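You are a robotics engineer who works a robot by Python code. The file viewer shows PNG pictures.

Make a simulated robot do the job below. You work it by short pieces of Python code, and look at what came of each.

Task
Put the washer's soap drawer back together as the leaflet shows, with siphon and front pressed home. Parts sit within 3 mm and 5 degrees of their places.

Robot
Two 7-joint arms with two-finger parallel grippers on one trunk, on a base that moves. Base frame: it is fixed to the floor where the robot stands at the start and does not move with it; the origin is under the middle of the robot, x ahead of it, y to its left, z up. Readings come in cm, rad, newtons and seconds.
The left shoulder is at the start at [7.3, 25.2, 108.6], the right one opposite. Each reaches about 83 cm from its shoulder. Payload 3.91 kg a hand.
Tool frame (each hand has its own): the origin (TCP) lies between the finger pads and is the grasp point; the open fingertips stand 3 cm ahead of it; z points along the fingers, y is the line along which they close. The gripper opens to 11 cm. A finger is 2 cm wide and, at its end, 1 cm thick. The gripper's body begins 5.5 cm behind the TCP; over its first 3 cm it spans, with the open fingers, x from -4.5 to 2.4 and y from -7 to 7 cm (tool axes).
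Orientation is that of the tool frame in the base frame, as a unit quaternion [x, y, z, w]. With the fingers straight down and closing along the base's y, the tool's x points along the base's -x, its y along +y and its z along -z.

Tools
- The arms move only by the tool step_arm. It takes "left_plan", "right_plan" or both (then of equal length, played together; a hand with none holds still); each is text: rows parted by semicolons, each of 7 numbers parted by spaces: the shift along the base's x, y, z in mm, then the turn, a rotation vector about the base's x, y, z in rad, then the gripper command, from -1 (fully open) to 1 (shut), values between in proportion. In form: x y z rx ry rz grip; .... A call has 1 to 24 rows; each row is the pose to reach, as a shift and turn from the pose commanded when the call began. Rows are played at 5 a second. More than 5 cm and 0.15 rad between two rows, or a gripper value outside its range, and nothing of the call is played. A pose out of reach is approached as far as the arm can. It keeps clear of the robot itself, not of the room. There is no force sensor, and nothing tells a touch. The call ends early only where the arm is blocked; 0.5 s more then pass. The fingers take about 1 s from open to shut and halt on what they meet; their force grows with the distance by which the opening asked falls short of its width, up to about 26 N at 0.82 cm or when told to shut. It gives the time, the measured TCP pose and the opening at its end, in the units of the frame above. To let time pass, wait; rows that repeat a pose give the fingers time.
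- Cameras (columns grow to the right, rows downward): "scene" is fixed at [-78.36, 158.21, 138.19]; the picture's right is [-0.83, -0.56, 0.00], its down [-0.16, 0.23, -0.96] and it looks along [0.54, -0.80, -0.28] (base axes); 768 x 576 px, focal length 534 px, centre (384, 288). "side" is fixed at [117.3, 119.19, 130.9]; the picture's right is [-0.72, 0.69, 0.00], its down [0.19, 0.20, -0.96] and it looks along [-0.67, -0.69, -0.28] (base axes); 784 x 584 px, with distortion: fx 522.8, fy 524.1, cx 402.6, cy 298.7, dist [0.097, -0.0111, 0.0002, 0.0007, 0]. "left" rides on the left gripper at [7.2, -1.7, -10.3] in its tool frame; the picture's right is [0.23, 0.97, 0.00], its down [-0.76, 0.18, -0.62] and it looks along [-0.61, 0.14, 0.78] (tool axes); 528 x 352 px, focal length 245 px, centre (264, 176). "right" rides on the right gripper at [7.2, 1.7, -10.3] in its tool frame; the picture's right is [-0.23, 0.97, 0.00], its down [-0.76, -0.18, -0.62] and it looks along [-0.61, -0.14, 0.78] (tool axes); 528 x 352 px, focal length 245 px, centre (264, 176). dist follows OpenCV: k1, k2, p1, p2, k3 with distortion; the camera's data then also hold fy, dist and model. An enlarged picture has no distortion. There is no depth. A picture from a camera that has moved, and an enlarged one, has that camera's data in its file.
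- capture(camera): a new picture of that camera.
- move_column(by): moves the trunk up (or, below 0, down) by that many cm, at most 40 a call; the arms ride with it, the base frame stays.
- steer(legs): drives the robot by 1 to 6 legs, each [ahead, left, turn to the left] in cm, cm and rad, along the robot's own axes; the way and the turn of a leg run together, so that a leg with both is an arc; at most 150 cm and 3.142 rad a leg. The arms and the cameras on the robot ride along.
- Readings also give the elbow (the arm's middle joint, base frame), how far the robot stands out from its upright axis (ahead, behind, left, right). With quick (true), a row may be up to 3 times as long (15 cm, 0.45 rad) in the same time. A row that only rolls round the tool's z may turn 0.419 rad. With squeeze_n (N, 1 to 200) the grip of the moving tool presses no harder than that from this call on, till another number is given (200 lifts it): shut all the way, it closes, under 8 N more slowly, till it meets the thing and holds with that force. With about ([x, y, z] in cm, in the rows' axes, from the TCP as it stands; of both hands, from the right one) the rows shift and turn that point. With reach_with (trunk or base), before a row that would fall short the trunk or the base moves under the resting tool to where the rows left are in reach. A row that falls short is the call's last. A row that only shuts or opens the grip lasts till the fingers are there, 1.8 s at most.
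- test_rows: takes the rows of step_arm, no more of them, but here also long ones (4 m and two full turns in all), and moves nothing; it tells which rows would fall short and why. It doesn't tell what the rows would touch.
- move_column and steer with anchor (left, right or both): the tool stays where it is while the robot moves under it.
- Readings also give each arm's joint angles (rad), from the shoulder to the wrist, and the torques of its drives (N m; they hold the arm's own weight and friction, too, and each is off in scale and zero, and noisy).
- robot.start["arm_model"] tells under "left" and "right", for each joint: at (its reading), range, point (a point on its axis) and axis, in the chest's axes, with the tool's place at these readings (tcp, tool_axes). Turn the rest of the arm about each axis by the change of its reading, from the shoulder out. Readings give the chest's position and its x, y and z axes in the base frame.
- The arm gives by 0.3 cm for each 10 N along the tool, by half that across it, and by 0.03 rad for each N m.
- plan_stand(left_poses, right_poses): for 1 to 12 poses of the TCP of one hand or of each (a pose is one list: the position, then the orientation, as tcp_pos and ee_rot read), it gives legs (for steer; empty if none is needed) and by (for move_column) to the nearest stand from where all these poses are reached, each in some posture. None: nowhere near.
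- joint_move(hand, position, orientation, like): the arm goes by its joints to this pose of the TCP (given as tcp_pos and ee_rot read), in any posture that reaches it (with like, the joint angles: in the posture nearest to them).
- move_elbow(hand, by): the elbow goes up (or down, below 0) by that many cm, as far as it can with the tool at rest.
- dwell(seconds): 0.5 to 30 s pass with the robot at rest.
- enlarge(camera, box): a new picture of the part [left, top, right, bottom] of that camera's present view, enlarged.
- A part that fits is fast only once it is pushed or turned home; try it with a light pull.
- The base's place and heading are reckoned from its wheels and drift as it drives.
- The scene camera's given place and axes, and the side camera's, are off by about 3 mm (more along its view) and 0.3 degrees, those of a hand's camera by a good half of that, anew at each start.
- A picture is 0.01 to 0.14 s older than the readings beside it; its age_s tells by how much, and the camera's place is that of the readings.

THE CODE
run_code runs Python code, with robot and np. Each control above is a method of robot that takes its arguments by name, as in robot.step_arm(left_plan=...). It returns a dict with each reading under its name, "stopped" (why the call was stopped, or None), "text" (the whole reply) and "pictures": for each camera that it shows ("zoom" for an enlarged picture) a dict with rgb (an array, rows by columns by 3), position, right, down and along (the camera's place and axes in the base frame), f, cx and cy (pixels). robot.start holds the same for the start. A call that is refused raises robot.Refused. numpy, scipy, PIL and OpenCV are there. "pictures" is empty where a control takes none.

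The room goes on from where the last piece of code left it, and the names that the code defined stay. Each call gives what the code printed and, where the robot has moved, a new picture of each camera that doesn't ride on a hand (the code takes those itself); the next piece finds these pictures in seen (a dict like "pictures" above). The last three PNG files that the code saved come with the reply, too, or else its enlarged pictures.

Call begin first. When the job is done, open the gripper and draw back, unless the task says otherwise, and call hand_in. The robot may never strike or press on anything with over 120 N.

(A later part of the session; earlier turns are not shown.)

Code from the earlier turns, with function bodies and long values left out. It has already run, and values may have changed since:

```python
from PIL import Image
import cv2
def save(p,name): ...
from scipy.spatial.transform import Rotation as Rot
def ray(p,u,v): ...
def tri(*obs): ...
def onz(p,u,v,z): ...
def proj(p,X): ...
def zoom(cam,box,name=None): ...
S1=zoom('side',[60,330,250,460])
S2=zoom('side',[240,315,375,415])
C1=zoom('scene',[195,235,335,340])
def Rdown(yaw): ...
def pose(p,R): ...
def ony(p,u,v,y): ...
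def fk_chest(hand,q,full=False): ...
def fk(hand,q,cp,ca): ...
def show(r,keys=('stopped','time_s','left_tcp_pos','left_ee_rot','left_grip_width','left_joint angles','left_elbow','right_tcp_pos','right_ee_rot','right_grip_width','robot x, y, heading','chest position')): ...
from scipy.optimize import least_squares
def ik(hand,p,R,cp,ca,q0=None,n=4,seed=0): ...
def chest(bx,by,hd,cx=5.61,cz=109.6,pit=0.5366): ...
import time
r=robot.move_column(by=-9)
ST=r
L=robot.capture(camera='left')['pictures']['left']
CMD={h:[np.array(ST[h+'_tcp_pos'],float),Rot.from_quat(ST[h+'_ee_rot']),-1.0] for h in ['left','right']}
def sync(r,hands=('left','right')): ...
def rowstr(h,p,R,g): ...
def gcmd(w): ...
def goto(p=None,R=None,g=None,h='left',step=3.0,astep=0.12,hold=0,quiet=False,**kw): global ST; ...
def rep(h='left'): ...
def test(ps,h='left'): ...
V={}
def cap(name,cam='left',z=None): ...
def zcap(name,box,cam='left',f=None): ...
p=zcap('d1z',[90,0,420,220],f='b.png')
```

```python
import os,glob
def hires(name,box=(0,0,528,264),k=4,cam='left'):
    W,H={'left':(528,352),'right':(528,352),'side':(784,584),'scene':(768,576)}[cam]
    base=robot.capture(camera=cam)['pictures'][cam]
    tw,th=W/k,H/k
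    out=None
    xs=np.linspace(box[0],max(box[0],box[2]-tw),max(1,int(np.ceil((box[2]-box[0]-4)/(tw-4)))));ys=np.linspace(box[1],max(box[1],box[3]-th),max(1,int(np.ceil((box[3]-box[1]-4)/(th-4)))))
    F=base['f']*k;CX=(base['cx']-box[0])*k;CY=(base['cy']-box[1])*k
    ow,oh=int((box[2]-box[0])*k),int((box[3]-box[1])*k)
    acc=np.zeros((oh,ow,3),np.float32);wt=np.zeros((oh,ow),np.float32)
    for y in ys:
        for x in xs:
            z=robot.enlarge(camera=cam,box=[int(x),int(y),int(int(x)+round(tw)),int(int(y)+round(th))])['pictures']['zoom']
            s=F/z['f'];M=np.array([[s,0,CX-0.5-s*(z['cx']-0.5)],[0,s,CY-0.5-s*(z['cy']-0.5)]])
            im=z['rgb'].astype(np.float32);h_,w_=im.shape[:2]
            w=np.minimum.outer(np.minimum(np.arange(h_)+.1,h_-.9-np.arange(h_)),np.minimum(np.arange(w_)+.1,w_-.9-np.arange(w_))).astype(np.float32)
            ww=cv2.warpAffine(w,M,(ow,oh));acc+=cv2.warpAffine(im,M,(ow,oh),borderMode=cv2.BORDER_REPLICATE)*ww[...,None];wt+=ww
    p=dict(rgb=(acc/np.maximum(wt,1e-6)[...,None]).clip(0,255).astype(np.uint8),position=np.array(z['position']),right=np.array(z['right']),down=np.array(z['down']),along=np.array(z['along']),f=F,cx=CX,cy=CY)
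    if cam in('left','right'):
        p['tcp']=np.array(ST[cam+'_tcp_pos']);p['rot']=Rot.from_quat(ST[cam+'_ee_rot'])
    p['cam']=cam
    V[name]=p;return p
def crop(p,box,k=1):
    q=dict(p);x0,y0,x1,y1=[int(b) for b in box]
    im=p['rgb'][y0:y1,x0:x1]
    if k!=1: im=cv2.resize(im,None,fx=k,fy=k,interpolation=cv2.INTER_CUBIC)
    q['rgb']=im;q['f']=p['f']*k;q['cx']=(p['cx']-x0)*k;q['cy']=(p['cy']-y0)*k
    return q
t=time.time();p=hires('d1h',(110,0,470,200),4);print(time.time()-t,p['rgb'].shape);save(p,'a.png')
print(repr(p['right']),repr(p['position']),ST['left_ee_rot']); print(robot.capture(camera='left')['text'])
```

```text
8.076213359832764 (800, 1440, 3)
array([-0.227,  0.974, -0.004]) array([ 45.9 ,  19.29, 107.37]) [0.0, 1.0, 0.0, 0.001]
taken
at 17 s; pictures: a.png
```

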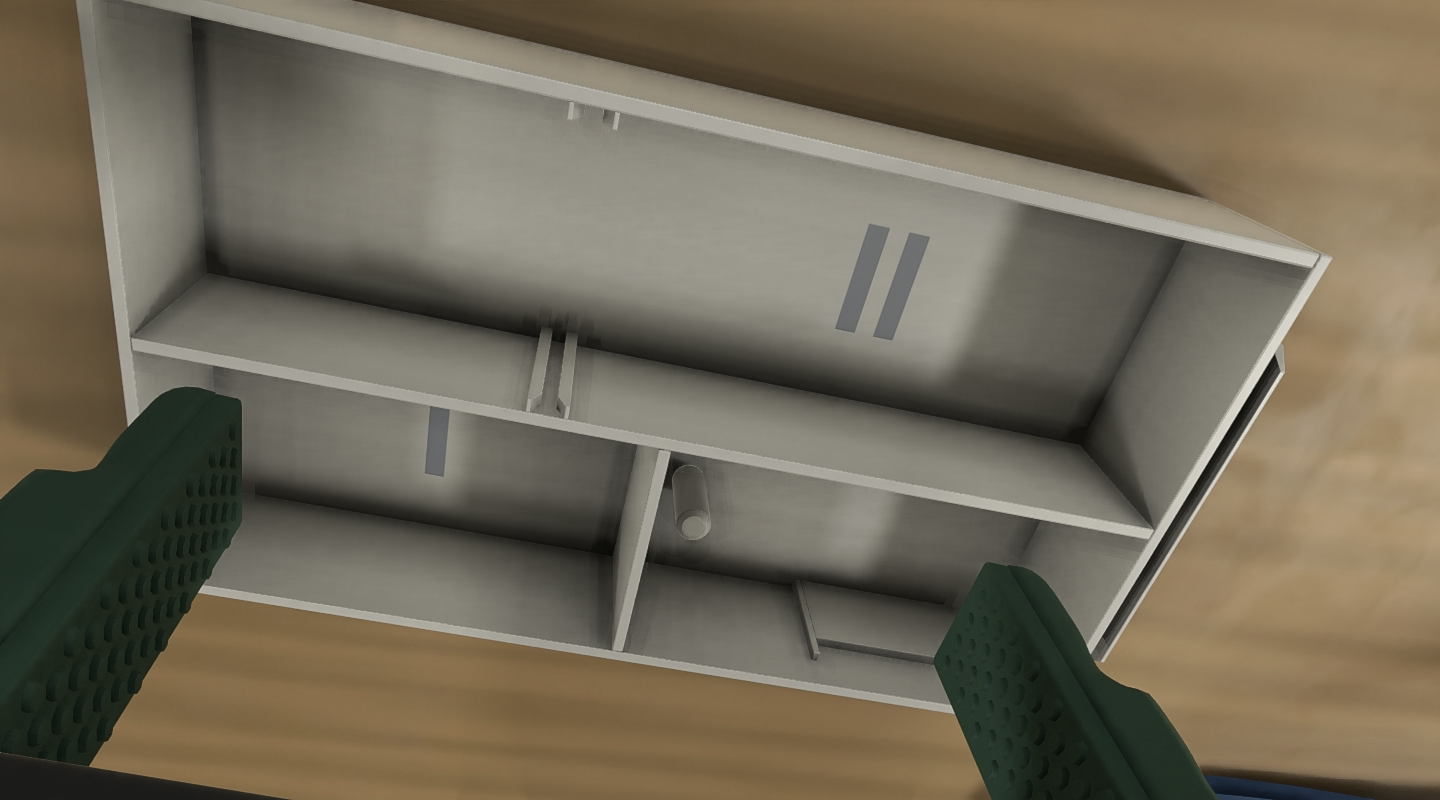

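```python
goto([56,16,98],Rdown(90),hold=2)
p=hires('d2h',(130,0,450,220),4);save(p,'a.png')
goto([58,24,98],Rdown(179),hold=2)
p=hires('d3h',(110,0,470,200),4);save(p,'b.png')
```

```text
left t 20.0 pos [56.05, 16.08, 98.02] err [0.05 0.08 0.02] roterr deg [-0.16  0.   -0.08] w 11.02 q [ 2.07  1.44 -1.31  2.3  -1.41  1.75 -0.7 ] elb [34.42, 37.27, 111.01] chest [25.44, -20.54, 111.31]
left t 23.1 pos [57.9, 24.0, 97.91] err [-0.1   0.   -0.09] roterr deg [-0.   -0.34  0.08] w 11.02 q [ 1.98  1.54 -1.25  2.11 -1.47  1.76  0.56] elb [30.94, 37.83, 110.73] chest [25.42, -20.54, 111.32]
at 23 s; pictures: scene, side, a.png, b.png
```

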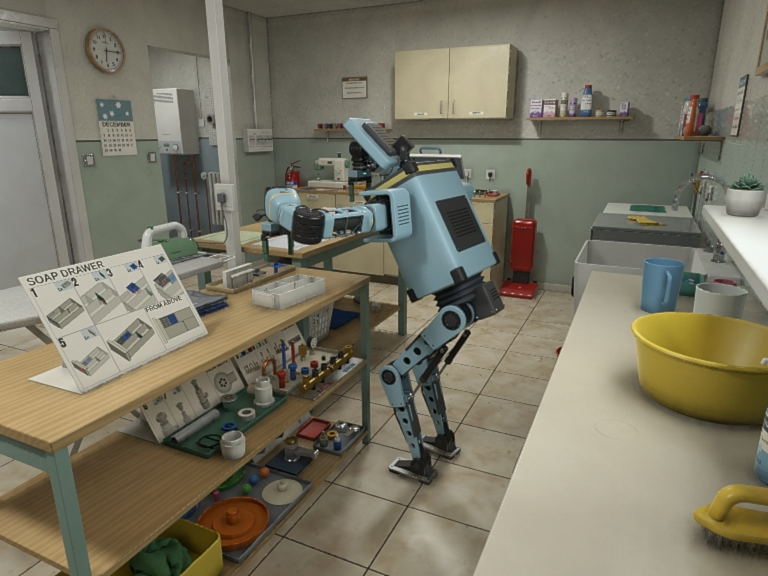

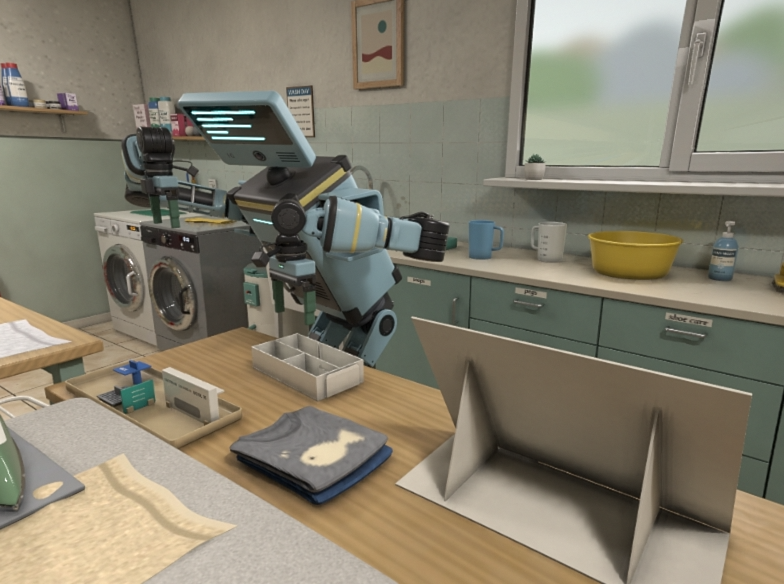

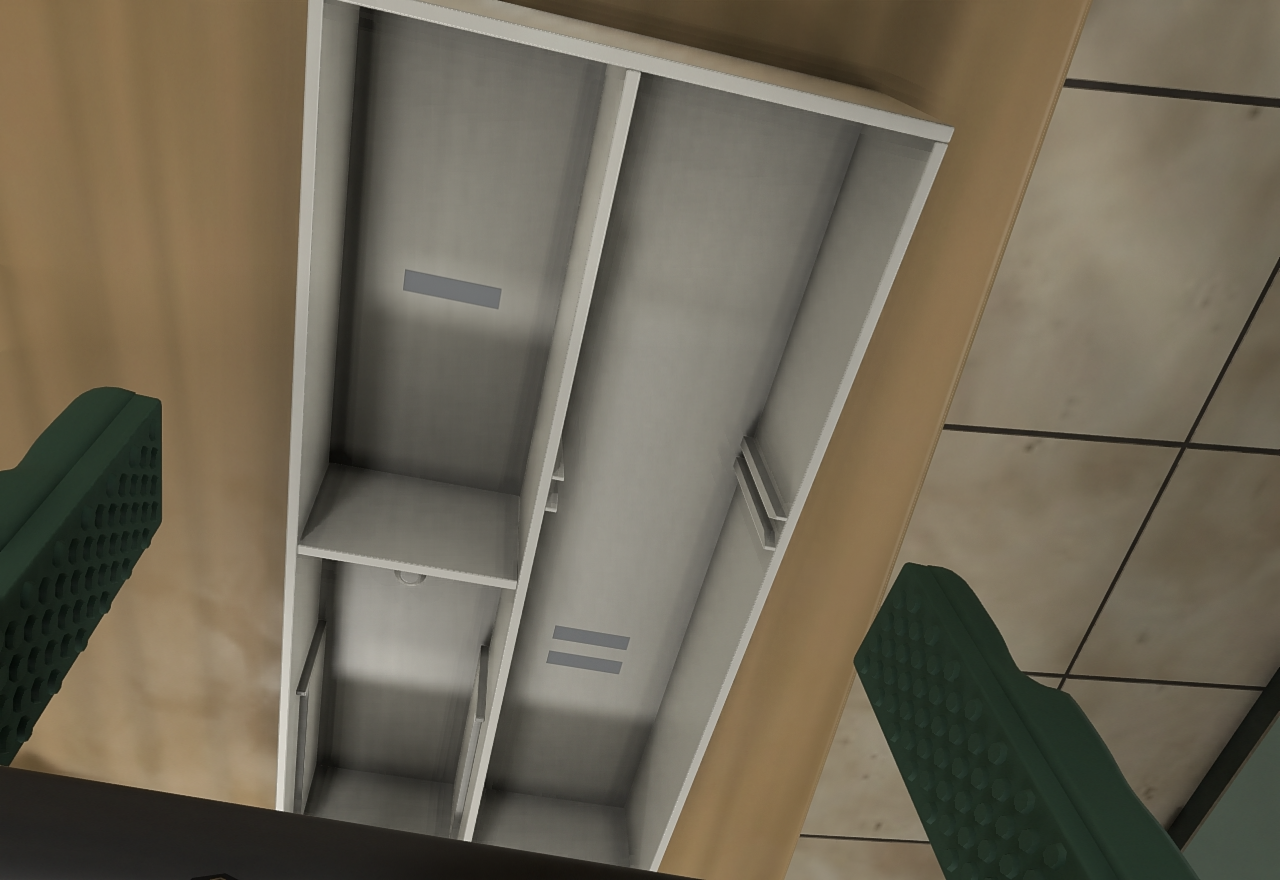

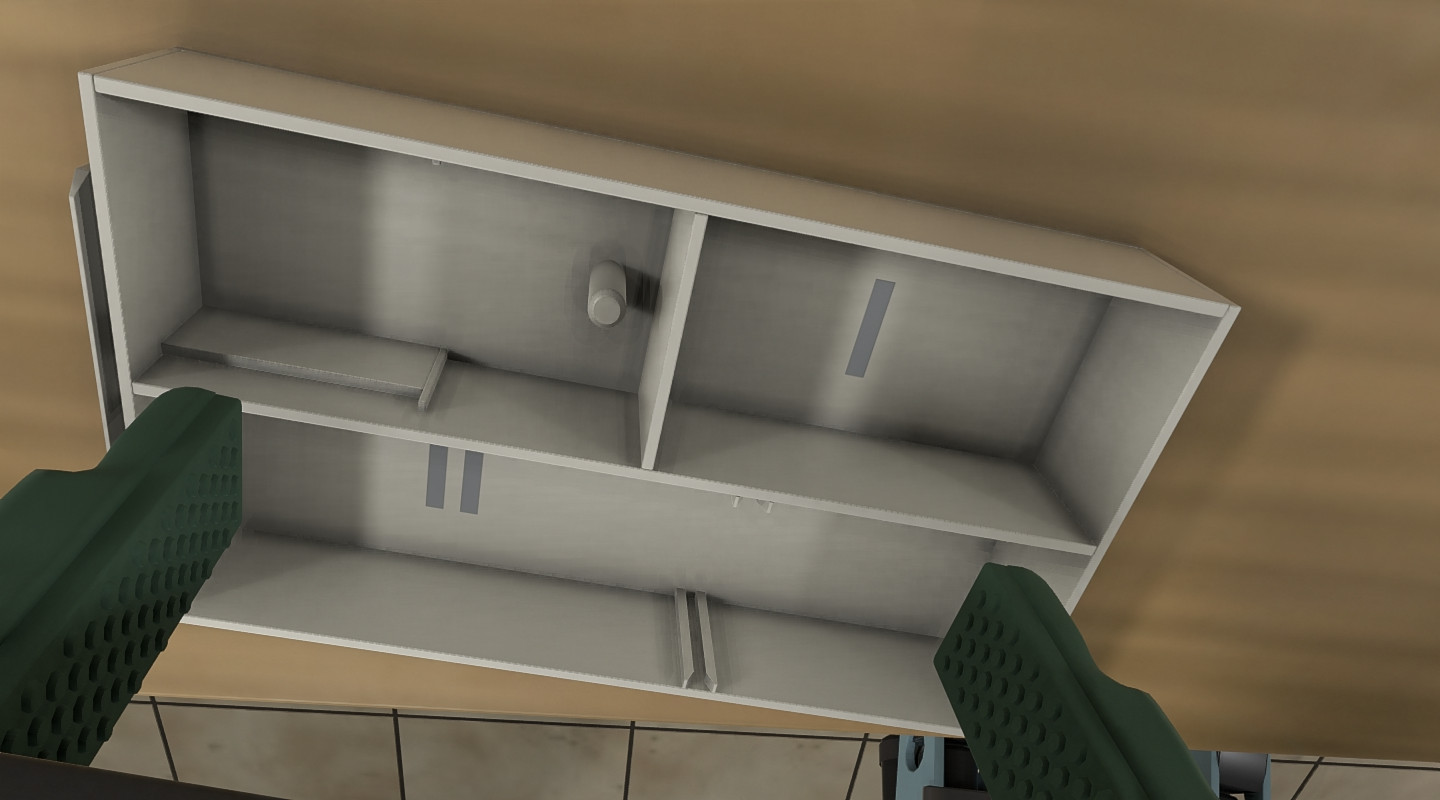

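```python
V['S2']=dict(S2,cam='side');V['C1']=dict(C1,cam='scene');V['S1']=dict(S1,cam='side')
OBS={'d1h':{'F-':(1332,258),'IIf--':(910,233),'IIf-+':(930,237),'IIf++':(892,340),'IIf+-':(873,336),'IIb--':(870,224),'IIb-+':(890,228),'IIb++':(854,333),'IIb+-':(835,328),'I+-':(425,473),'I++':(444,477),'cm+':(670,452),'cm-':(658,450),'cw+':(623,652),'cw-':(612,650),'pipe':(694,526),'mb-':(132,338),'mb+':(133,350),'mf-':(1153,528),'mf+':(1147,539)},
'd2h':{'B-':(954,128),'mb-':(641,72),'mb+':(627,69),'I+-':(405,269),'I++':(403,290),'I--':(501,289),'I-+':(499,309),'cw-':(299,545),'cw+':(298,554),'cm-':(517,580),'cm+':(516,589),'IIb+-':(555,625),'IIb++':(552,639),'IIb--':(630,637),'IIb-+':(627,650),'IIf+-':(549,650),'IIf++':(546,663),'IIf--':(622,662),'IIf-+':(619,674)},
'd3h':{'F+':(78,72),'B+':(1240,307),'I++':(877,279),'I+-':(895,282),'I-+':(846,374),'I--':(863,378),'cw+':(695,213),'cw-':(708,215),'cm+':(642,468),'cm-':(653,470),'pipe':(607,309),'IIf-+':(426,506),'IIf--':(443,509),'IIb-+':(460,512),'IIb--':(477,514),'mb+':(1097,546),'mb-':(1092,555),'mf+':(133,382),'mf-':(134,393)},
'S2':{'F+':(441,362),'F-':(714,261),'B+':(66,186),'B-':(330,109),'cw+':(250,266),'cm+':(373,225)},
'C1':{'F+':(312,298),'F-':(465,328),'B+':(569,214),'B-':(712,238)}}
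def camR(p): return np.stack([p['right'],p['down'],p['along']],1)
def adj(p,d6,m6=None):
    q=dict(p);R=camR(p);u,_,vt=np.linalg.svd(R);R=u@vt;o=np.array(p['position'],float)
    if m6 is not None:   # mount correction in camera axes
        o=o+R@m6[:3];R=R@Rot.from_rotvec(m6[3:]).as_matrix()
    dR=Rot.from_rotvec(d6[3:]).as_matrix();c=p.get('tcp');c=o if c is None else c
    o=c+dR@(o-c)+d6[:3];R=dR@R
    q['position']=o;q['right'],q['down'],q['along']=R.T
    return q
def BA(OBS,sig=1.5,verbose=True):
    names=sorted({k for v in OBS.values() for k in v if sum(k in w for w in OBS.values())>1})
    X0=np.array([tri(*[(V[v],*o[k]) for v,o in OBS.items() if k in o])[0] for k in names])
    hv=[v for v in OBS if V[v]['cam']=='left']
    def unpack(x):
        m=x[:6];fx={'side':x[6:12],'scene':x[12:18]};dr=x[18:21];d={v:x[21+6*i:27+6*i] for i,v in enumerate(hv)}
        return m,fx,dr,d,x[21+6*len(hv):].reshape(-1,3)
    def cams(x):
        m,fx,dr,d,X=unpack(x);C={}
        for v in OBS:
            if v in d: C[v]=adj(V[v],d[v],m)
            else: C[v]=fixcam(V[v],fx[V[v]['cam']],dr)
        return C
    def f(x):
        m,fx,dr,d,X=unpack(x);C=cams(x)
        r=[m[:3]/0.17,m[3:]/0.003,dr/np.array([1,1,.01])]+[fx[k]/np.array([.3,.3,.3,.005,.005,.005]) for k in fx]+[d[v]/np.array([.06,.06,.06,.003,.003,.003]) for v in hv]
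        for v,o in OBS.items():
            ks=[k for k in o if k in names]
            r.append(((proj(C[v],X[[names.index(k) for k in ks]])-np.array([o[k] for k in ks]))/sig).ravel())
        return np.concatenate(r)
    s=least_squares(f,np.r_[np.zeros(21+6*len(hv)),X0.ravel()],loss='soft_l1',f_scale=2,x_scale='jac')
    m,fx,dr,d,X=unpack(s.x);C=cams(s.x);P=dict(zip(names,X))
    if verbose:
        print('mount',m[:3],np.degrees(m[3:]),'drift',dr)
        for v,o in OBS.items():
            e={k:float(np.linalg.norm(proj(C[v],P[k])-o[k])) for k in o if k in P}
            print(v,'rms',round(np.sqrt(np.mean(np.square(list(e.values())))),2),{k:round(x,1) for k,x in e.items() if x>3},(d[v][:3].round(2),np.degrees(d[v][3:]).round(2)) if v in d else '')
    return dict(m=m,fx=fx,dr=dr,d=d,P=P,C=C)
def fixcam(p,f6,dr):
    q=adj(dict(p,tcp=None),f6)
    return adj(dict(q,tcp=np.array([20,-20,0.])),np.r_[dr[0],dr[1],0,0,0,dr[2]])
B=BA(OBS)
for k,v in B['P'].items(): print(k,v)
```

```text
mount [-0.012  0.026  0.041] [ 0.022  0.003 -0.002] drift [-0.055  0.521 -0.004]
d1h rms 0.4 {} (array([-0.04,  0.  ,  0.03]), array([-0.01,  0.01, -0.04]))
d2h rms 0.5 {} (array([ 0.06,  0.04, -0.05]), array([-0.02, -0.05, -0.06]))
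d3h rms 0.44 {} (array([-0.01, -0.05,  0.01]), array([-0.05, -0.  ,  0.11]))
S2 rms 0.97 {} 
C1 rms 0.87 {} 
B+ [61.712 10.448 85.678]
B- [48.777  9.959 85.724]
F+ [60.834 35.364 85.734]
F- [47.853 34.892 85.73 ]
I++ [59.525 17.134 80.673]
I+- [59.548 16.596 80.62 ]
I-+ [56.897 17.023 80.667]
I-- [56.924 16.502 80.683]
IIb++ [52.848 27.357 80.711]
IIb+- [52.867 26.845 80.601]
IIb-+ [50.209 27.273 80.654]
IIb-- [50.243 26.751 80.622]
IIf++ [52.802 28.437 80.658]
IIf+- [52.828 27.908 80.613]
IIf-+ [50.181 28.341 80.642]
IIf-- [50.209 27.808 80.653]
cm+ [55.102 22.667 85.696]
cm- [55.117 22.384 85.702]
cw+ [60.96  22.918 85.708]
cw- [60.978 22.627 85.699]
mb+ [55.513 10.502 85.667]
mb- [55.239 10.493 85.666]
mf+ [54.639 34.864 85.662]
mf- [54.349 34.879 85.612]
pipe [57.997 24.204 83.431]
at 23 s; pictures: none, as the robot has not moved
```

```python
P=B['P'];C=B['C']
DO=(P['B+']+P['B-']+P['F+']+P['F-'])/4;DY=2.07;DR=Rot.from_euler('z',DY,degrees=True)
def toD(X): return DR.inv().apply(np.array(X)-DO)
def frD(x): return DR.apply(x)+DO
for k,v in P.items():
    if k[0]!='I': print(k,toD(v))
def sheet(items,name,cols=3,S=480):
    # items: (picture, centre u, centre v, half size)
    rows=(len(items)+cols-1)//cols;out=np.zeros((rows*S,cols*S,3),np.uint8)
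    for i,(p,u,v,hs) in enumerate(items):
        k=S/(2*hs);M=np.array([[k,0,-(u-hs)*k+0.5*k-0.5],[0,k,-(v-hs)*k+0.5*k-0.5]])
        im=cv2.warpAffine(p['rgb'],M,(S,S),flags=cv2.INTER_CUBIC).astype(np.float32)
        lo,hi=np.percentile(im,[0.5,99.8]);im=((im-lo)/(hi-lo+1)*255).clip(0,255).astype(np.uint8).copy()
        stp=10 if hs<=45 else 20 if hs<=100 else 50
        for t in range(int(np.ceil((u-hs)/stp))*stp,int(u+hs),stp):
            x=int((t-(u-hs))*k);cv2.line(im,(x,0),(x,8),(255,255,0),1);cv2.putText(im,str(t),(x-14,20),0,0.38,(255,255,0),1)
        for t in range(int(np.ceil((v-hs)/stp))*stp,int(v+hs),stp):
            y=int((t-(v-hs))*k);cv2.line(im,(0,y),(8,y),(255,255,0),1);cv2.putText(im,str(t),(10,y+4),0,0.38,(255,255,0),1)
        out[(i//cols)*S:(i//cols+1)*S,(i%cols)*S:(i%cols+1)*S]=im
    Image.fromarray(out).save(name)
sheet([(V['d1h'],550,380,60),(V['d1h'],595,115,40),(V['d3h'],695,640,60),(V['d3h'],755,505,40),(V['d2h'],765,495,60),(V['d2h'],555,490,40)],'a.png')
```

```text
B+ [  6.472 -12.46   -0.039]
B- [ -6.472 -12.481   0.007]
F+ [ 6.494 12.472  0.018]
F- [-6.494 12.469  0.013]
cm+ [ 0.307 -0.009 -0.02 ]
cm- [ 0.313 -0.293 -0.014]
cw+ [ 6.171  0.029 -0.009]
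cw- [ 6.179 -0.262 -0.018]
mb+ [  0.28  -12.182  -0.05 ]
mb- [  0.005 -12.181  -0.05 ]
mf+ [ 0.286 12.196 -0.055]
mf- [-0.004 12.222 -0.105]
pipe [ 3.257  1.422 -2.285]
at 23 s; pictures: a.png
```

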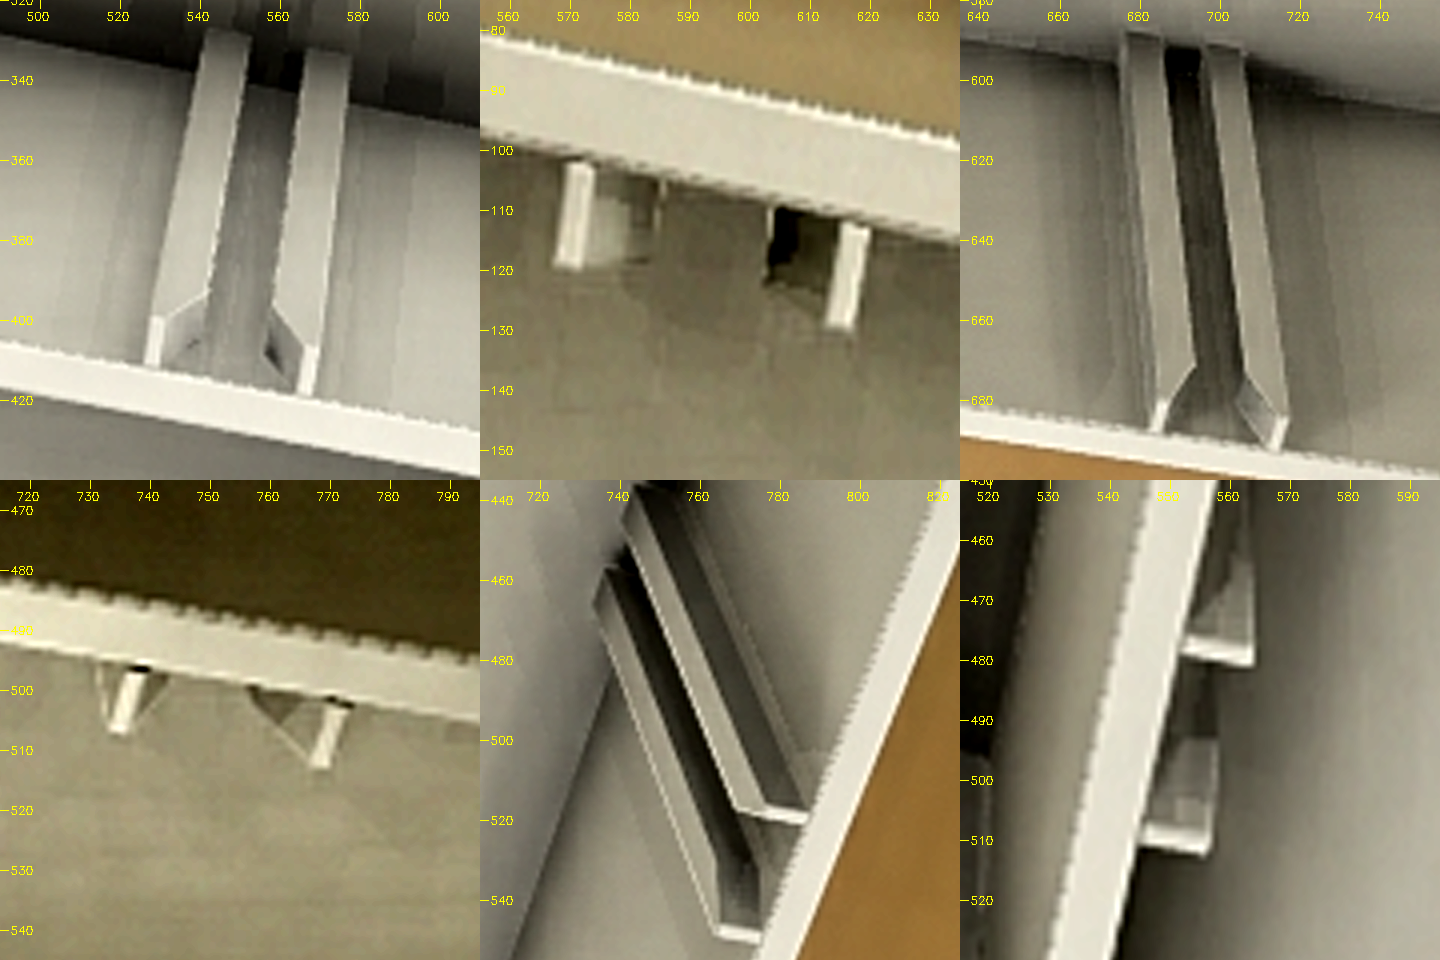

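```python
def T(name,*obs):
    X,e=tri(*[(C[v],u,w) for v,u,w in obs]);print(name,toD(X).round(2),e);return X
def onD(v,u,w,axis,val):
    o,d=ray(C[v] if isinstance(v,str) else v,u,w);o=toD(o);d=DR.inv().apply(d);return (o+d*(val-o[axis])/d[axis]).round(2)
T('mid rib -y tip',('d1h',529.5,399),('d3h',768.5,513),('d2h',564,479.5))
T('mid rib +y tip',('d1h',568,406.5),('d3h',735,507.5),('d2h',557,511))
T('out rib -y tip',('d1h',570,119.5),('d3h',715.5,684.5),('d2h',770,517.5))
T('out rib +y tip',('d1h',615,130),('d3h',685.5,679.5),('d2h',764,546.5))
print('slot inner',onD('d1h',542,393,0,-0.3),onD('d1h',558.5,395.5,0,-0.3),onD('d3h',694,671,0,-5.9),onD('d3h',704.5,673,0,-5.9))
print('ledge',onD('d3h',162,344,1,12.2),onD('d3h',160,357,1,12.2),onD('d3h',423,389,0,0.6),onD('d3h',422,408,0,0.3),onD('d1h',817,658,0,6.2),onD('d1h',818,639,0,5.9))
T('stop top +x',('d1h',816,655),('d3h',436,164),('d2h',304,694))
print('T plate')
T('Tp top +x',('S2',506,352),('C1',333,310))
T('Tp top -x',('S2',678,289),('C1',430,328),('d1h',1283,370))
T('Tp shoulder +x',('S2',499,377),('C1',328,320))
T('Tp shoulder -x',('S2',690,305),('C1',434,341))
T('Tp bottom +x',('S2',503,484),('C1',331,382))
T('Tp bottom -x',('S2',691,404),('C1',436,404))
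goto([66,12,100],Rdown(90),quiet=True)
goto([82,8,98],Rdown(9),hold=2)
p=hires('t1h',(110,0,470,200),4);save(p,'a.png')
```

```text
mid rib -y tip [-0.32 -3.43 -0.  ] [0.01, 0.0, 0.0]
mid rib +y tip [-0.32 -2.54  0.01] [0.01, 0.01, 0.01]
out rib -y tip [-5.87 -3.4  -0.03] [0.05, 0.05, 0.09]
out rib +y tip [-5.92 -2.53 -0.05] [0.01, 0.02, 0.01]
slot inner [-0.3  -3.18 -0.55] [-0.3  -2.79 -0.59] [-5.9  -2.79 -0.5 ] [-5.9  -3.11 -0.47]
ledge [ 0.54 12.2  -2.01] [ 0.28 12.2  -1.8 ] [ 0.6   5.72 -1.87] [ 0.3   5.65 -1.39] [ 6.2   5.75 -1.28] [ 5.9   5.77 -1.83]
stop top +x [ 5.94  5.6  -1.04] [0.01, 0.01, 0.0]
T plate
Tp top +x [ 4.07 13.07 -0.24] [0.05, 0.05]
Tp top -x [-4.14 13.06 -0.22] [0.03, 0.03, 0.02]
Tp shoulder +x [ 4.5  13.16 -0.99] [0.0, 0.0]
Tp shoulder -x [-4.55 13.22 -0.96] [0.03, 0.03]
Tp bottom +x [ 4.57 13.22 -5.14] [0.01, 0.01]
Tp bottom -x [-4.46 13.27 -5.03] [0.0, 0.0]
left t 29.1 pos [81.88, 8.21, 98.12] err [-0.12  0.21  0.12] roterr deg [ 0.08  0.47 -0.28] w 11.02 q [ 2.07  0.65 -1.35  1.25 -1.64  1.78 -2.4 ] elb [55.33, 22.48, 111.34] chest [25.27, -20.42, 111.7]
at 29 s; pictures: scene, side, a.png
```

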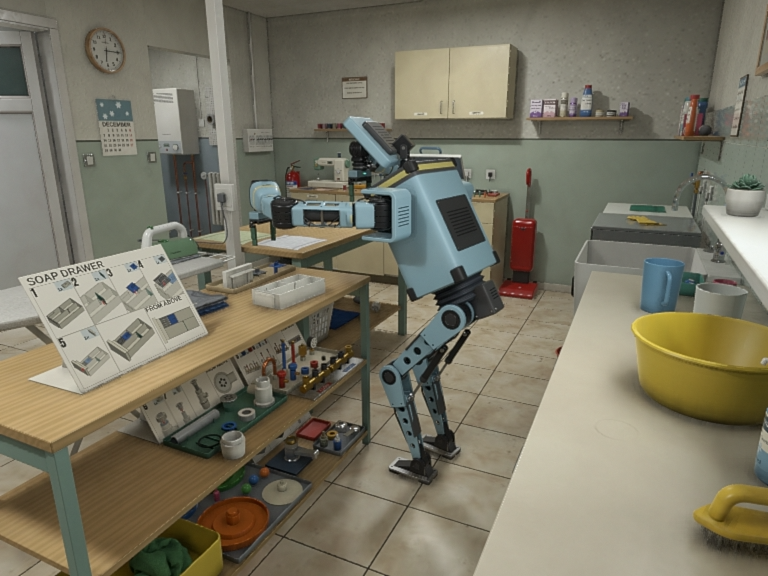

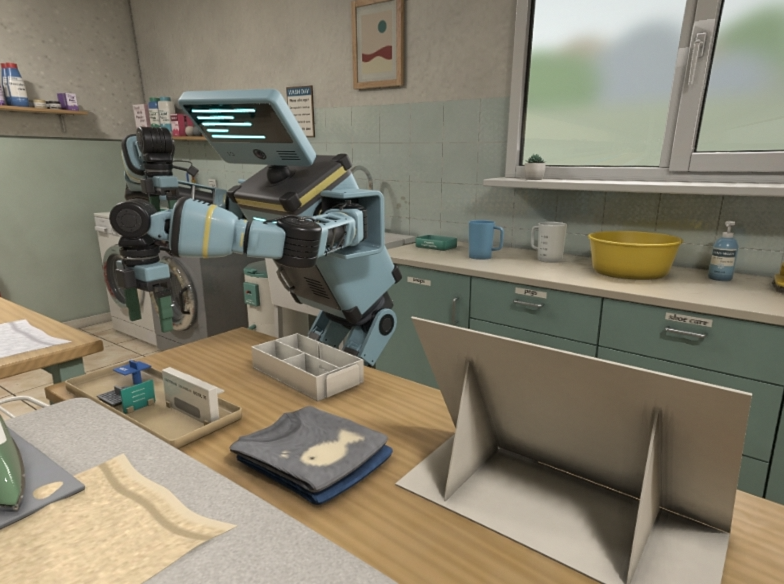

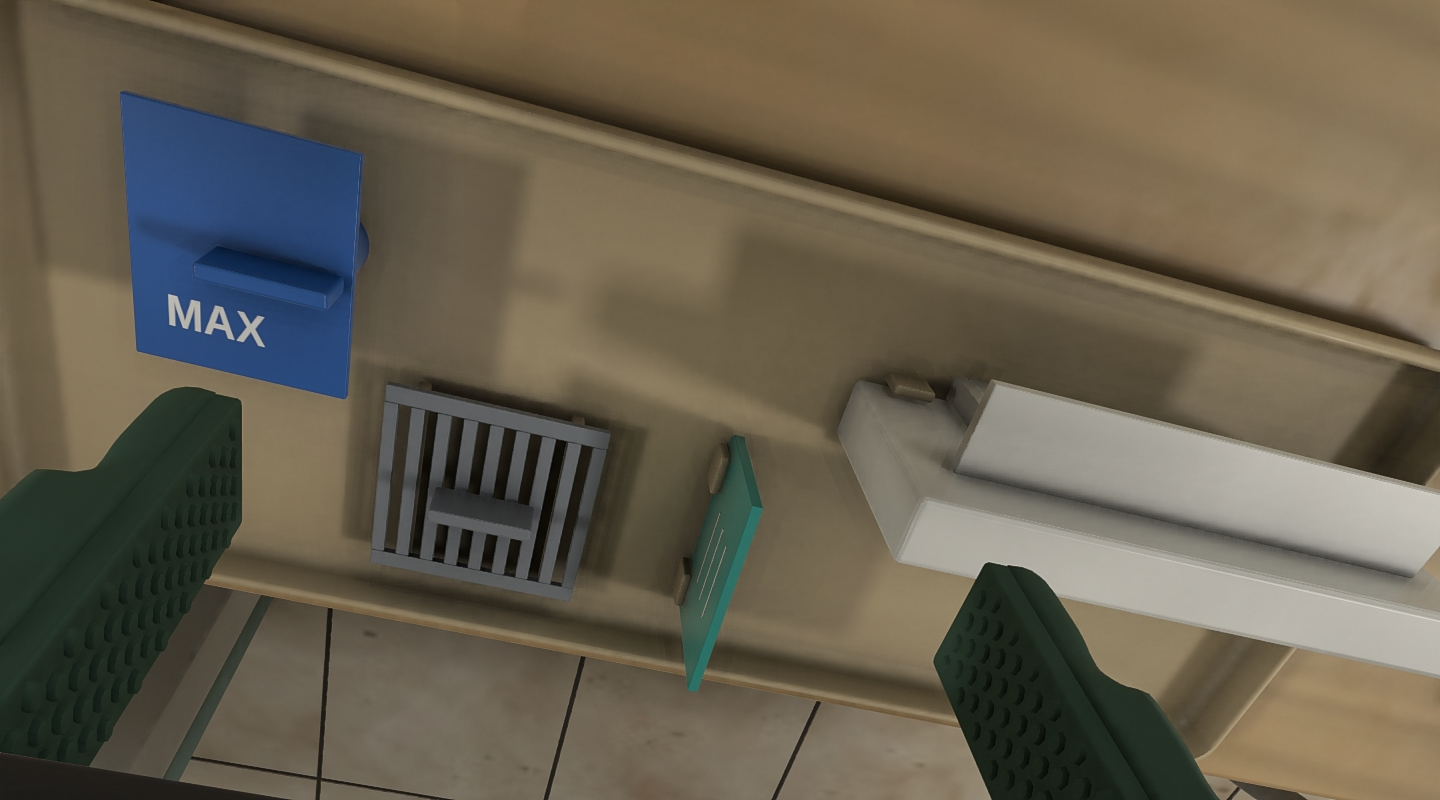

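```python
goto([86,-1,97],Rdown(99),hold=2)
p=hires('t2h',(130,0,450,220),4);save(p,'a.png')
goto([76,21,98],Rdown(9),hold=2)
p=hires('t3h',(110,0,470,200),4);save(p,'b.png')
```

```text
left t 32.3 pos [86.12, -0.93, 97.01] err [0.12 0.07 0.01] roterr deg [-0.16 -0.01  0.24] w 11.02 q [ 2.06  0.35 -1.33  0.96 -1.72  1.75 -0.82] elb [59.12, 13.31, 110.86] chest [25.28, -20.43, 111.69]
left t 35.7 pos [75.98, 20.86, 97.91] err [-0.02 -0.14 -0.09] roterr deg [-0.24  0.1   0.18] w 11.02 q [ 2.04  1.   -1.32  1.45 -1.62  1.78 -2.54] elb [47.34, 31.1, 110.56] chest [25.38, -20.5, 111.65]
at 36 s; pictures: scene, side, a.png, b.png
```

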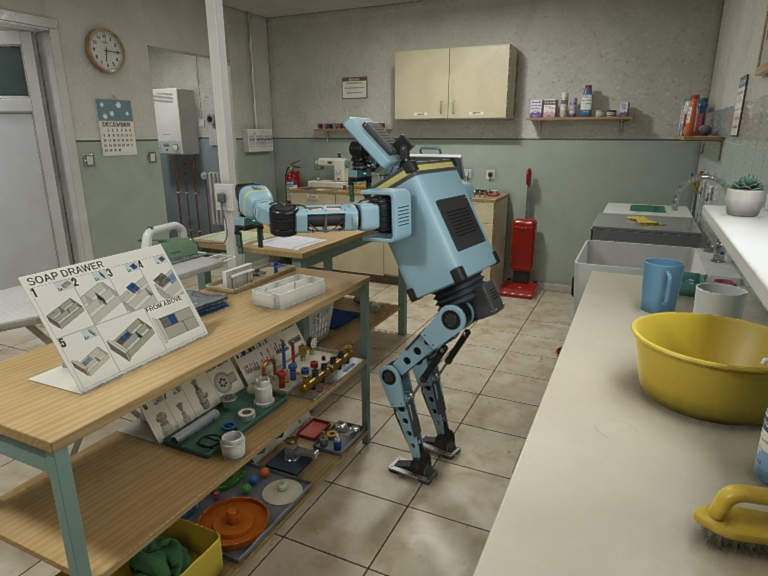

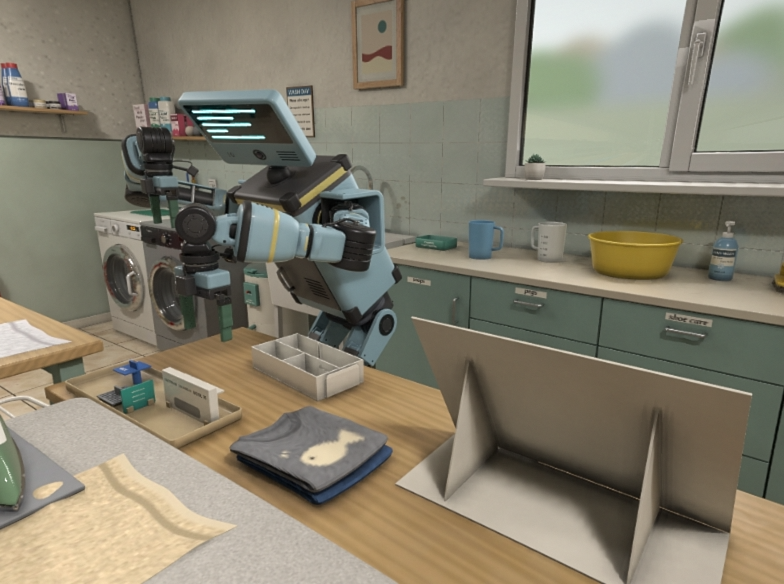

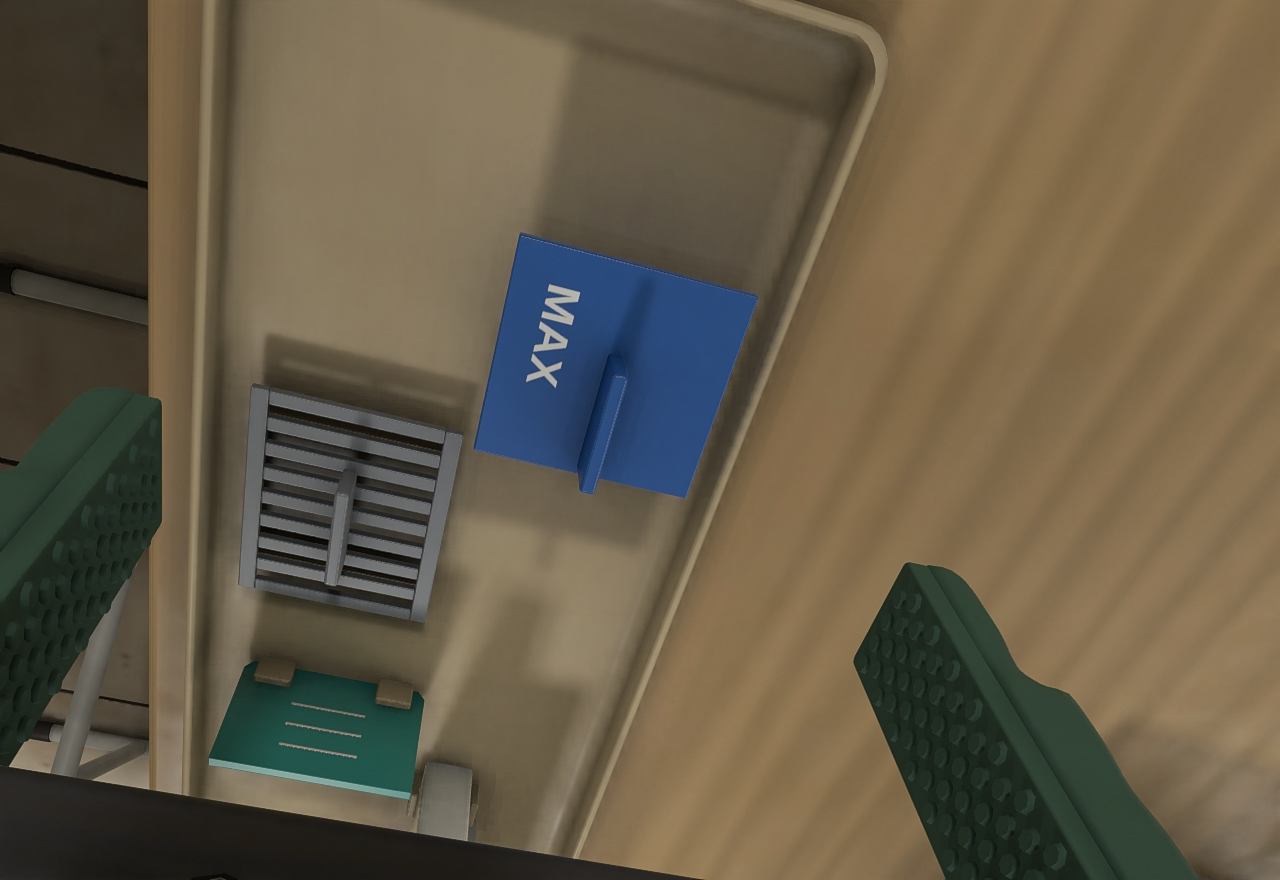

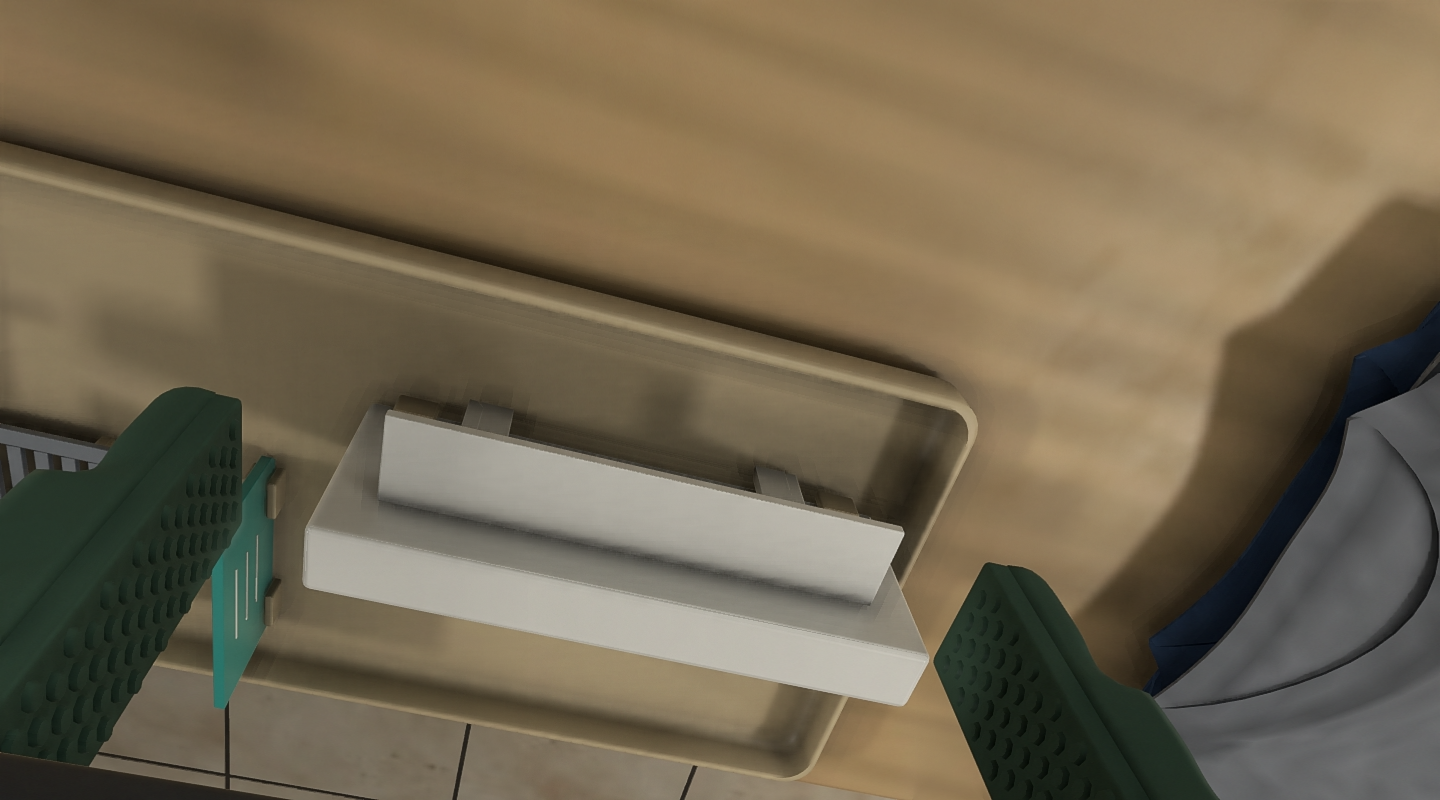

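```python
Rt=Rot.from_euler('z',9,degrees=True)*Rot.from_euler('y',-25,degrees=True)*Rdown(0)
goto([69,19,93],Rt,hold=2)
p=hires('t4h',(130,30,450,230),4);save(p,'a.png')
```

```text
left t 37.1 pos [68.9, 18.93, 93.01] err [-0.1  -0.07  0.01] roterr deg [-0.06  0.21 -0.32] w 11.02 q [ 1.85  1.36 -1.32  2.13 -1.95  1.35 -2.2 ] elb [36.84, 36.81, 108.86] chest [25.4, -20.49, 111.65]
at 37 s; pictures: scene, side, a.png
```

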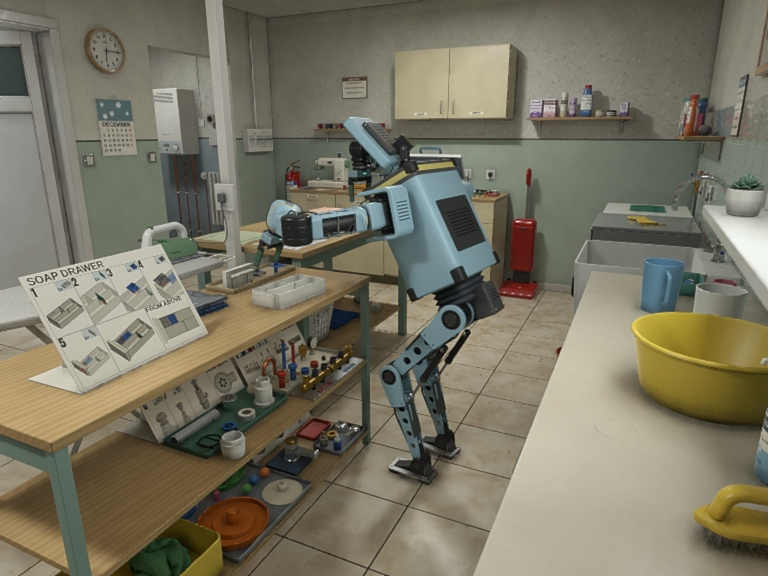

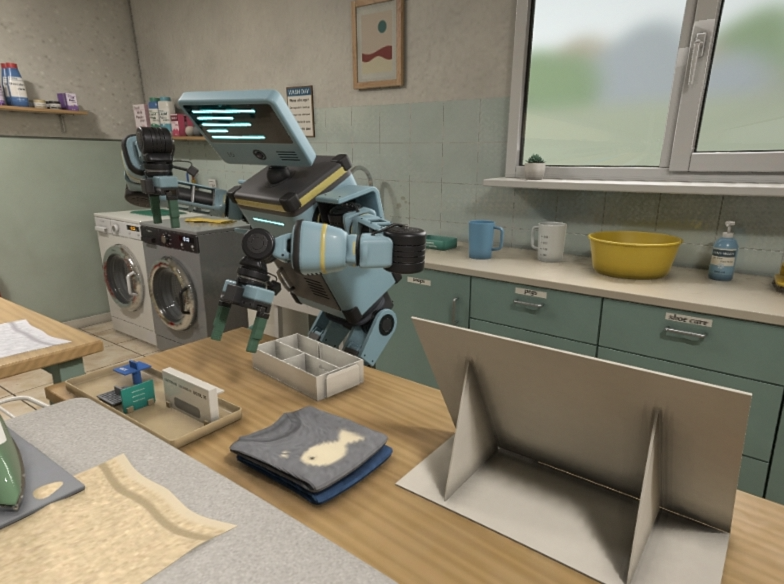

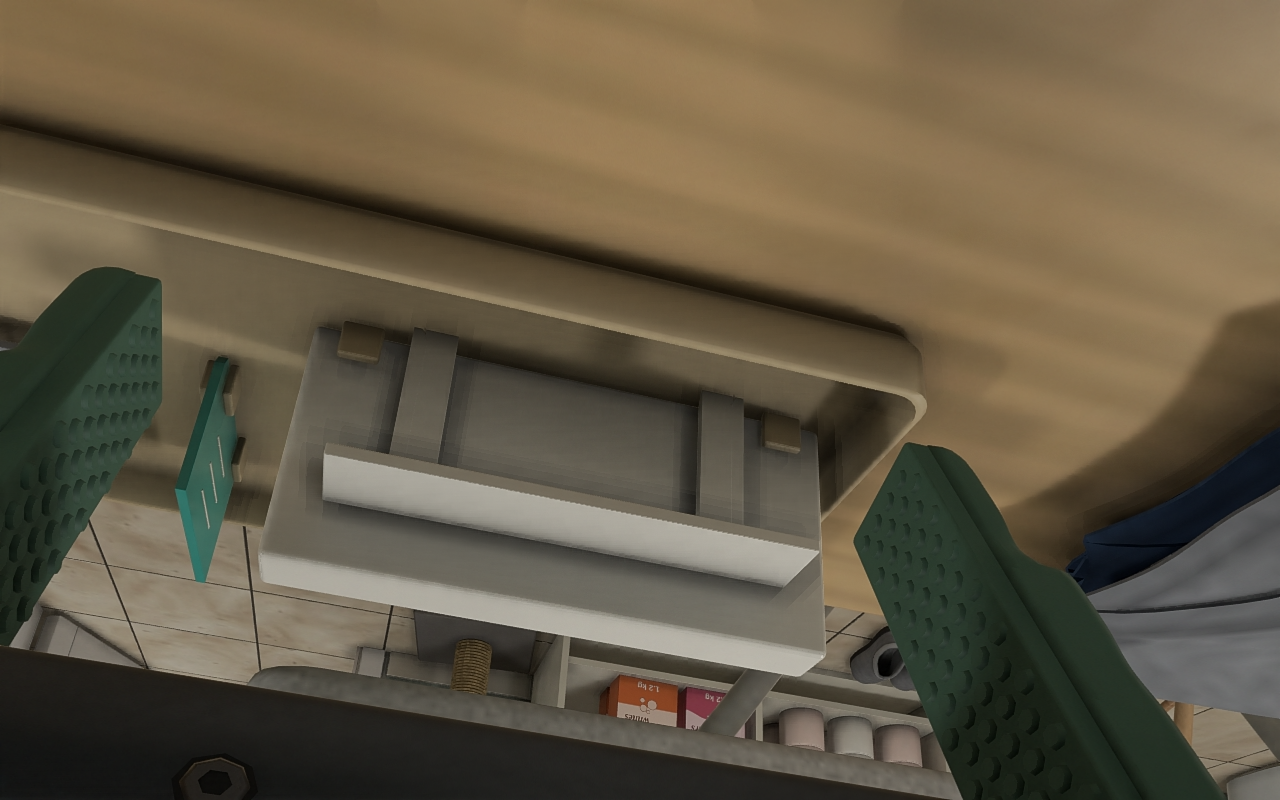

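```python
OBS['t1h']={'s--':(121,93),'s-+':(361,155),'s+-':(137,350),'s++':(346,398),'st-':(194,271),'st+':(328,302),'g--':(387,387),'g-+':(610,434),'g+-':(371,561),'g++':(569,600),'gt-':(430,515),'gt+':(531,535),'dv-':(757,507),'dv+':(693,690),'l--':(992,382),'lr-':(957,471),'lr+':(1412,577)}
OBS['t2h']={'s+-':(520,236),'s--':(757,298),'s++':(475,448),'s-+':(686,497),'st-':(620,376),'st+':(587,492),'g+-':(251,387),'g--':(462,435),'g++':(238,584),'g-+':(424,622),'gt-':(342,494),'gt+':(331,584),'dv+':(209,762),'dv-':(409,796)}
OBS['t3h']={'dv-':(218,569),'dv+':(220,707),'l--':(386,415),'l-+':(904,533),'lr-':(379,500),'lr+':(869,602),'ft--':(305,527),'ft+-':(303,586),'ft-+':(929,658),'ft++':(905,707),'r1o':(470,401),'r1i':(514,410),'r2i':(756,463),'r2o':(797,472)}
OBS['t4h']={'dv-':(181,490),'dv+':(200,581),'l--':(325,454),'l-+':(819,553),'lr-':(323,499),'lr+':(781,587),'r1o':(415,327),'r1i':(458,337),'r2i':(701,391),'r2o':(744,399),'ft--':(259,552),'ft+-':(261,581),'ft-+':(826,654),'ft++':(799,677)}
OBS['S1']={'s++':(261,204),'s+-':(211,181),'s-+':(369,168),'dv+':(245,269),'dv-':(373,226),'g+-':(149,291),'g++':(211,329),'l-+':(671,274),'st+':(310,153),'st-':(281,143),'gt-':(221,251)}
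OBS['C1'].update({'st+':(435,152),'st-':(456,146),'gt-':(351,181),'l-+':(208,229),'l--':(328,187),'lr+':(186,225),'s--':(501,164),'s-+':(462,174),'s++':(403,169)})
B=BA(OBS);P=B['P'];C=B['C']
for k,v in P.items():
    if k[0] in 'sgdlrfBFp': print(k,v.round(2))
def yawof(a,b): d=P[b]-P[a];return round(np.degrees(np.arctan2(d[1],d[0])),2),round(np.linalg.norm(d),2)
for a,b in [('dv-','dv+'),('s--','s+-'),('s-+','s++'),('s--','s-+'),('s+-','s++'),('st-','st+'),('g--','g+-'),('g-+','g++'),('g--','g-+'),('g+-','g++'),('gt-','gt+'),('l--','l-+'),('lr-','lr+'),('ft--','ft-+'),('B-','F-'),('B+','F+')]: print(a,b,yawof(a,b))
```

```text
mount [-0.075  0.06   0.073] [-0.004 -0.     0.015] drift [-0.166  0.426 -0.003]
d1h rms 0.47 {} (array([-0.09,  0.06,  0.01]), array([0.06, 0.07, 0.03]))
d2h rms 0.48 {} (array([ 0.02,  0.02, -0.06]), array([-0.06, -0.01, -0.02]))
d3h rms 0.45 {} (array([ 0.03, -0.07, -0.  ]), array([-0.04, -0.07,  0.17]))
S2 rms 1.13 {} 
C1 rms 1.07 {} 
t1h rms 1.02 {} (array([ 0.04, -0.09,  0.04]), array([-0.12, -0.02, -0.05]))
t2h rms 0.69 {} (array([0.  , 0.08, 0.  ]), array([ 0.05,  0.02, -0.06]))
t3h rms 9.06 {'dv-': 33.8} (array([ 0.  ,  0.  , -0.07]), array([-0.01,  0.04, -0.12]))
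t4h rms 0.9 {} (array([-0.02, -0.02,  0.07]), array([ 0.03, -0.18,  0.07]))
S1 rms 0.82 {} 
B+ [61.7  10.46 85.62]
B- [48.77 10.   85.68]
F+ [60.81 35.4  85.71]
F- [47.85 34.91 85.73]
dv+ [90.55 13.98 85.59]
dv- [84.63 13.1  85.58]
ft++ [81.22 31.16 88.24]
ft+- [83.43 15.78 88.27]
ft-+ [79.69 30.97 88.1 ]
ft-- [81.87 15.53 88.21]
g++ [91.43 10.3  81.57]
g+- [92.36  4.03 81.61]
g-+ [85.7   9.44 81.63]
g-- [86.7   3.15 81.67]
gt+ [88.8   8.21 83.15]
gt- [89.27  5.32 83.15]
l-+ [77.53 29.31 86.38]
l-- [79.45 16.45 86.33]
lr+ [79.63 29.53 86.42]
lr- [81.56 16.82 86.42]
pipe [57.99 24.24 83.43]
r1i [80.55 19.44 80.61]
r1o [80.79 18.19 80.55]
r2i [79.32 26.71 80.75]
r2o [79.13 28.04 80.68]
s++ [86.46  2.42 83.84]
s+- [87.24 -2.68 83.77]
s-+ [80.86  1.56 83.92]
s-- [81.65 -3.52 83.77]
st+ [83.68  1.75 85.48]
st- [84.16 -1.14 85.39]
dv- dv+ (np.float64(8.5), np.float64(5.99))
s-- s+- (np.float64(8.58), np.float64(5.65))
s-+ s++ (np.float64(8.75), np.float64(5.67))
s-- s-+ (np.float64(98.87), np.float64(5.15))
s+- s++ (np.float64(98.74), np.float64(5.16))
st- st+ (np.float64(99.39), np.float64(2.94))
g-- g+- (np.float64(8.81), np.float64(5.73))
g-+ g++ (np.float64(8.58), np.float64(5.8))
g-- g-+ (np.float64(99.09), np.float64(6.36))
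g+- g++ (np.float64(98.45), np.float64(6.34))
gt- gt+ (np.float64(99.16), np.float64(2.93))
l-- l-+ (np.float64(98.48), np.float64(13.0))
lr- lr+ (np.float64(98.65), np.float64(12.85))
ft-- ft-+ (np.float64(98.01), np.float64(15.6))
B- F- (np.float64(92.13), np.float64(24.94))
B+ F+ (np.float64(92.05), np.float64(24.96))
at 37 s; pictures: none, as the robot has not moved
```

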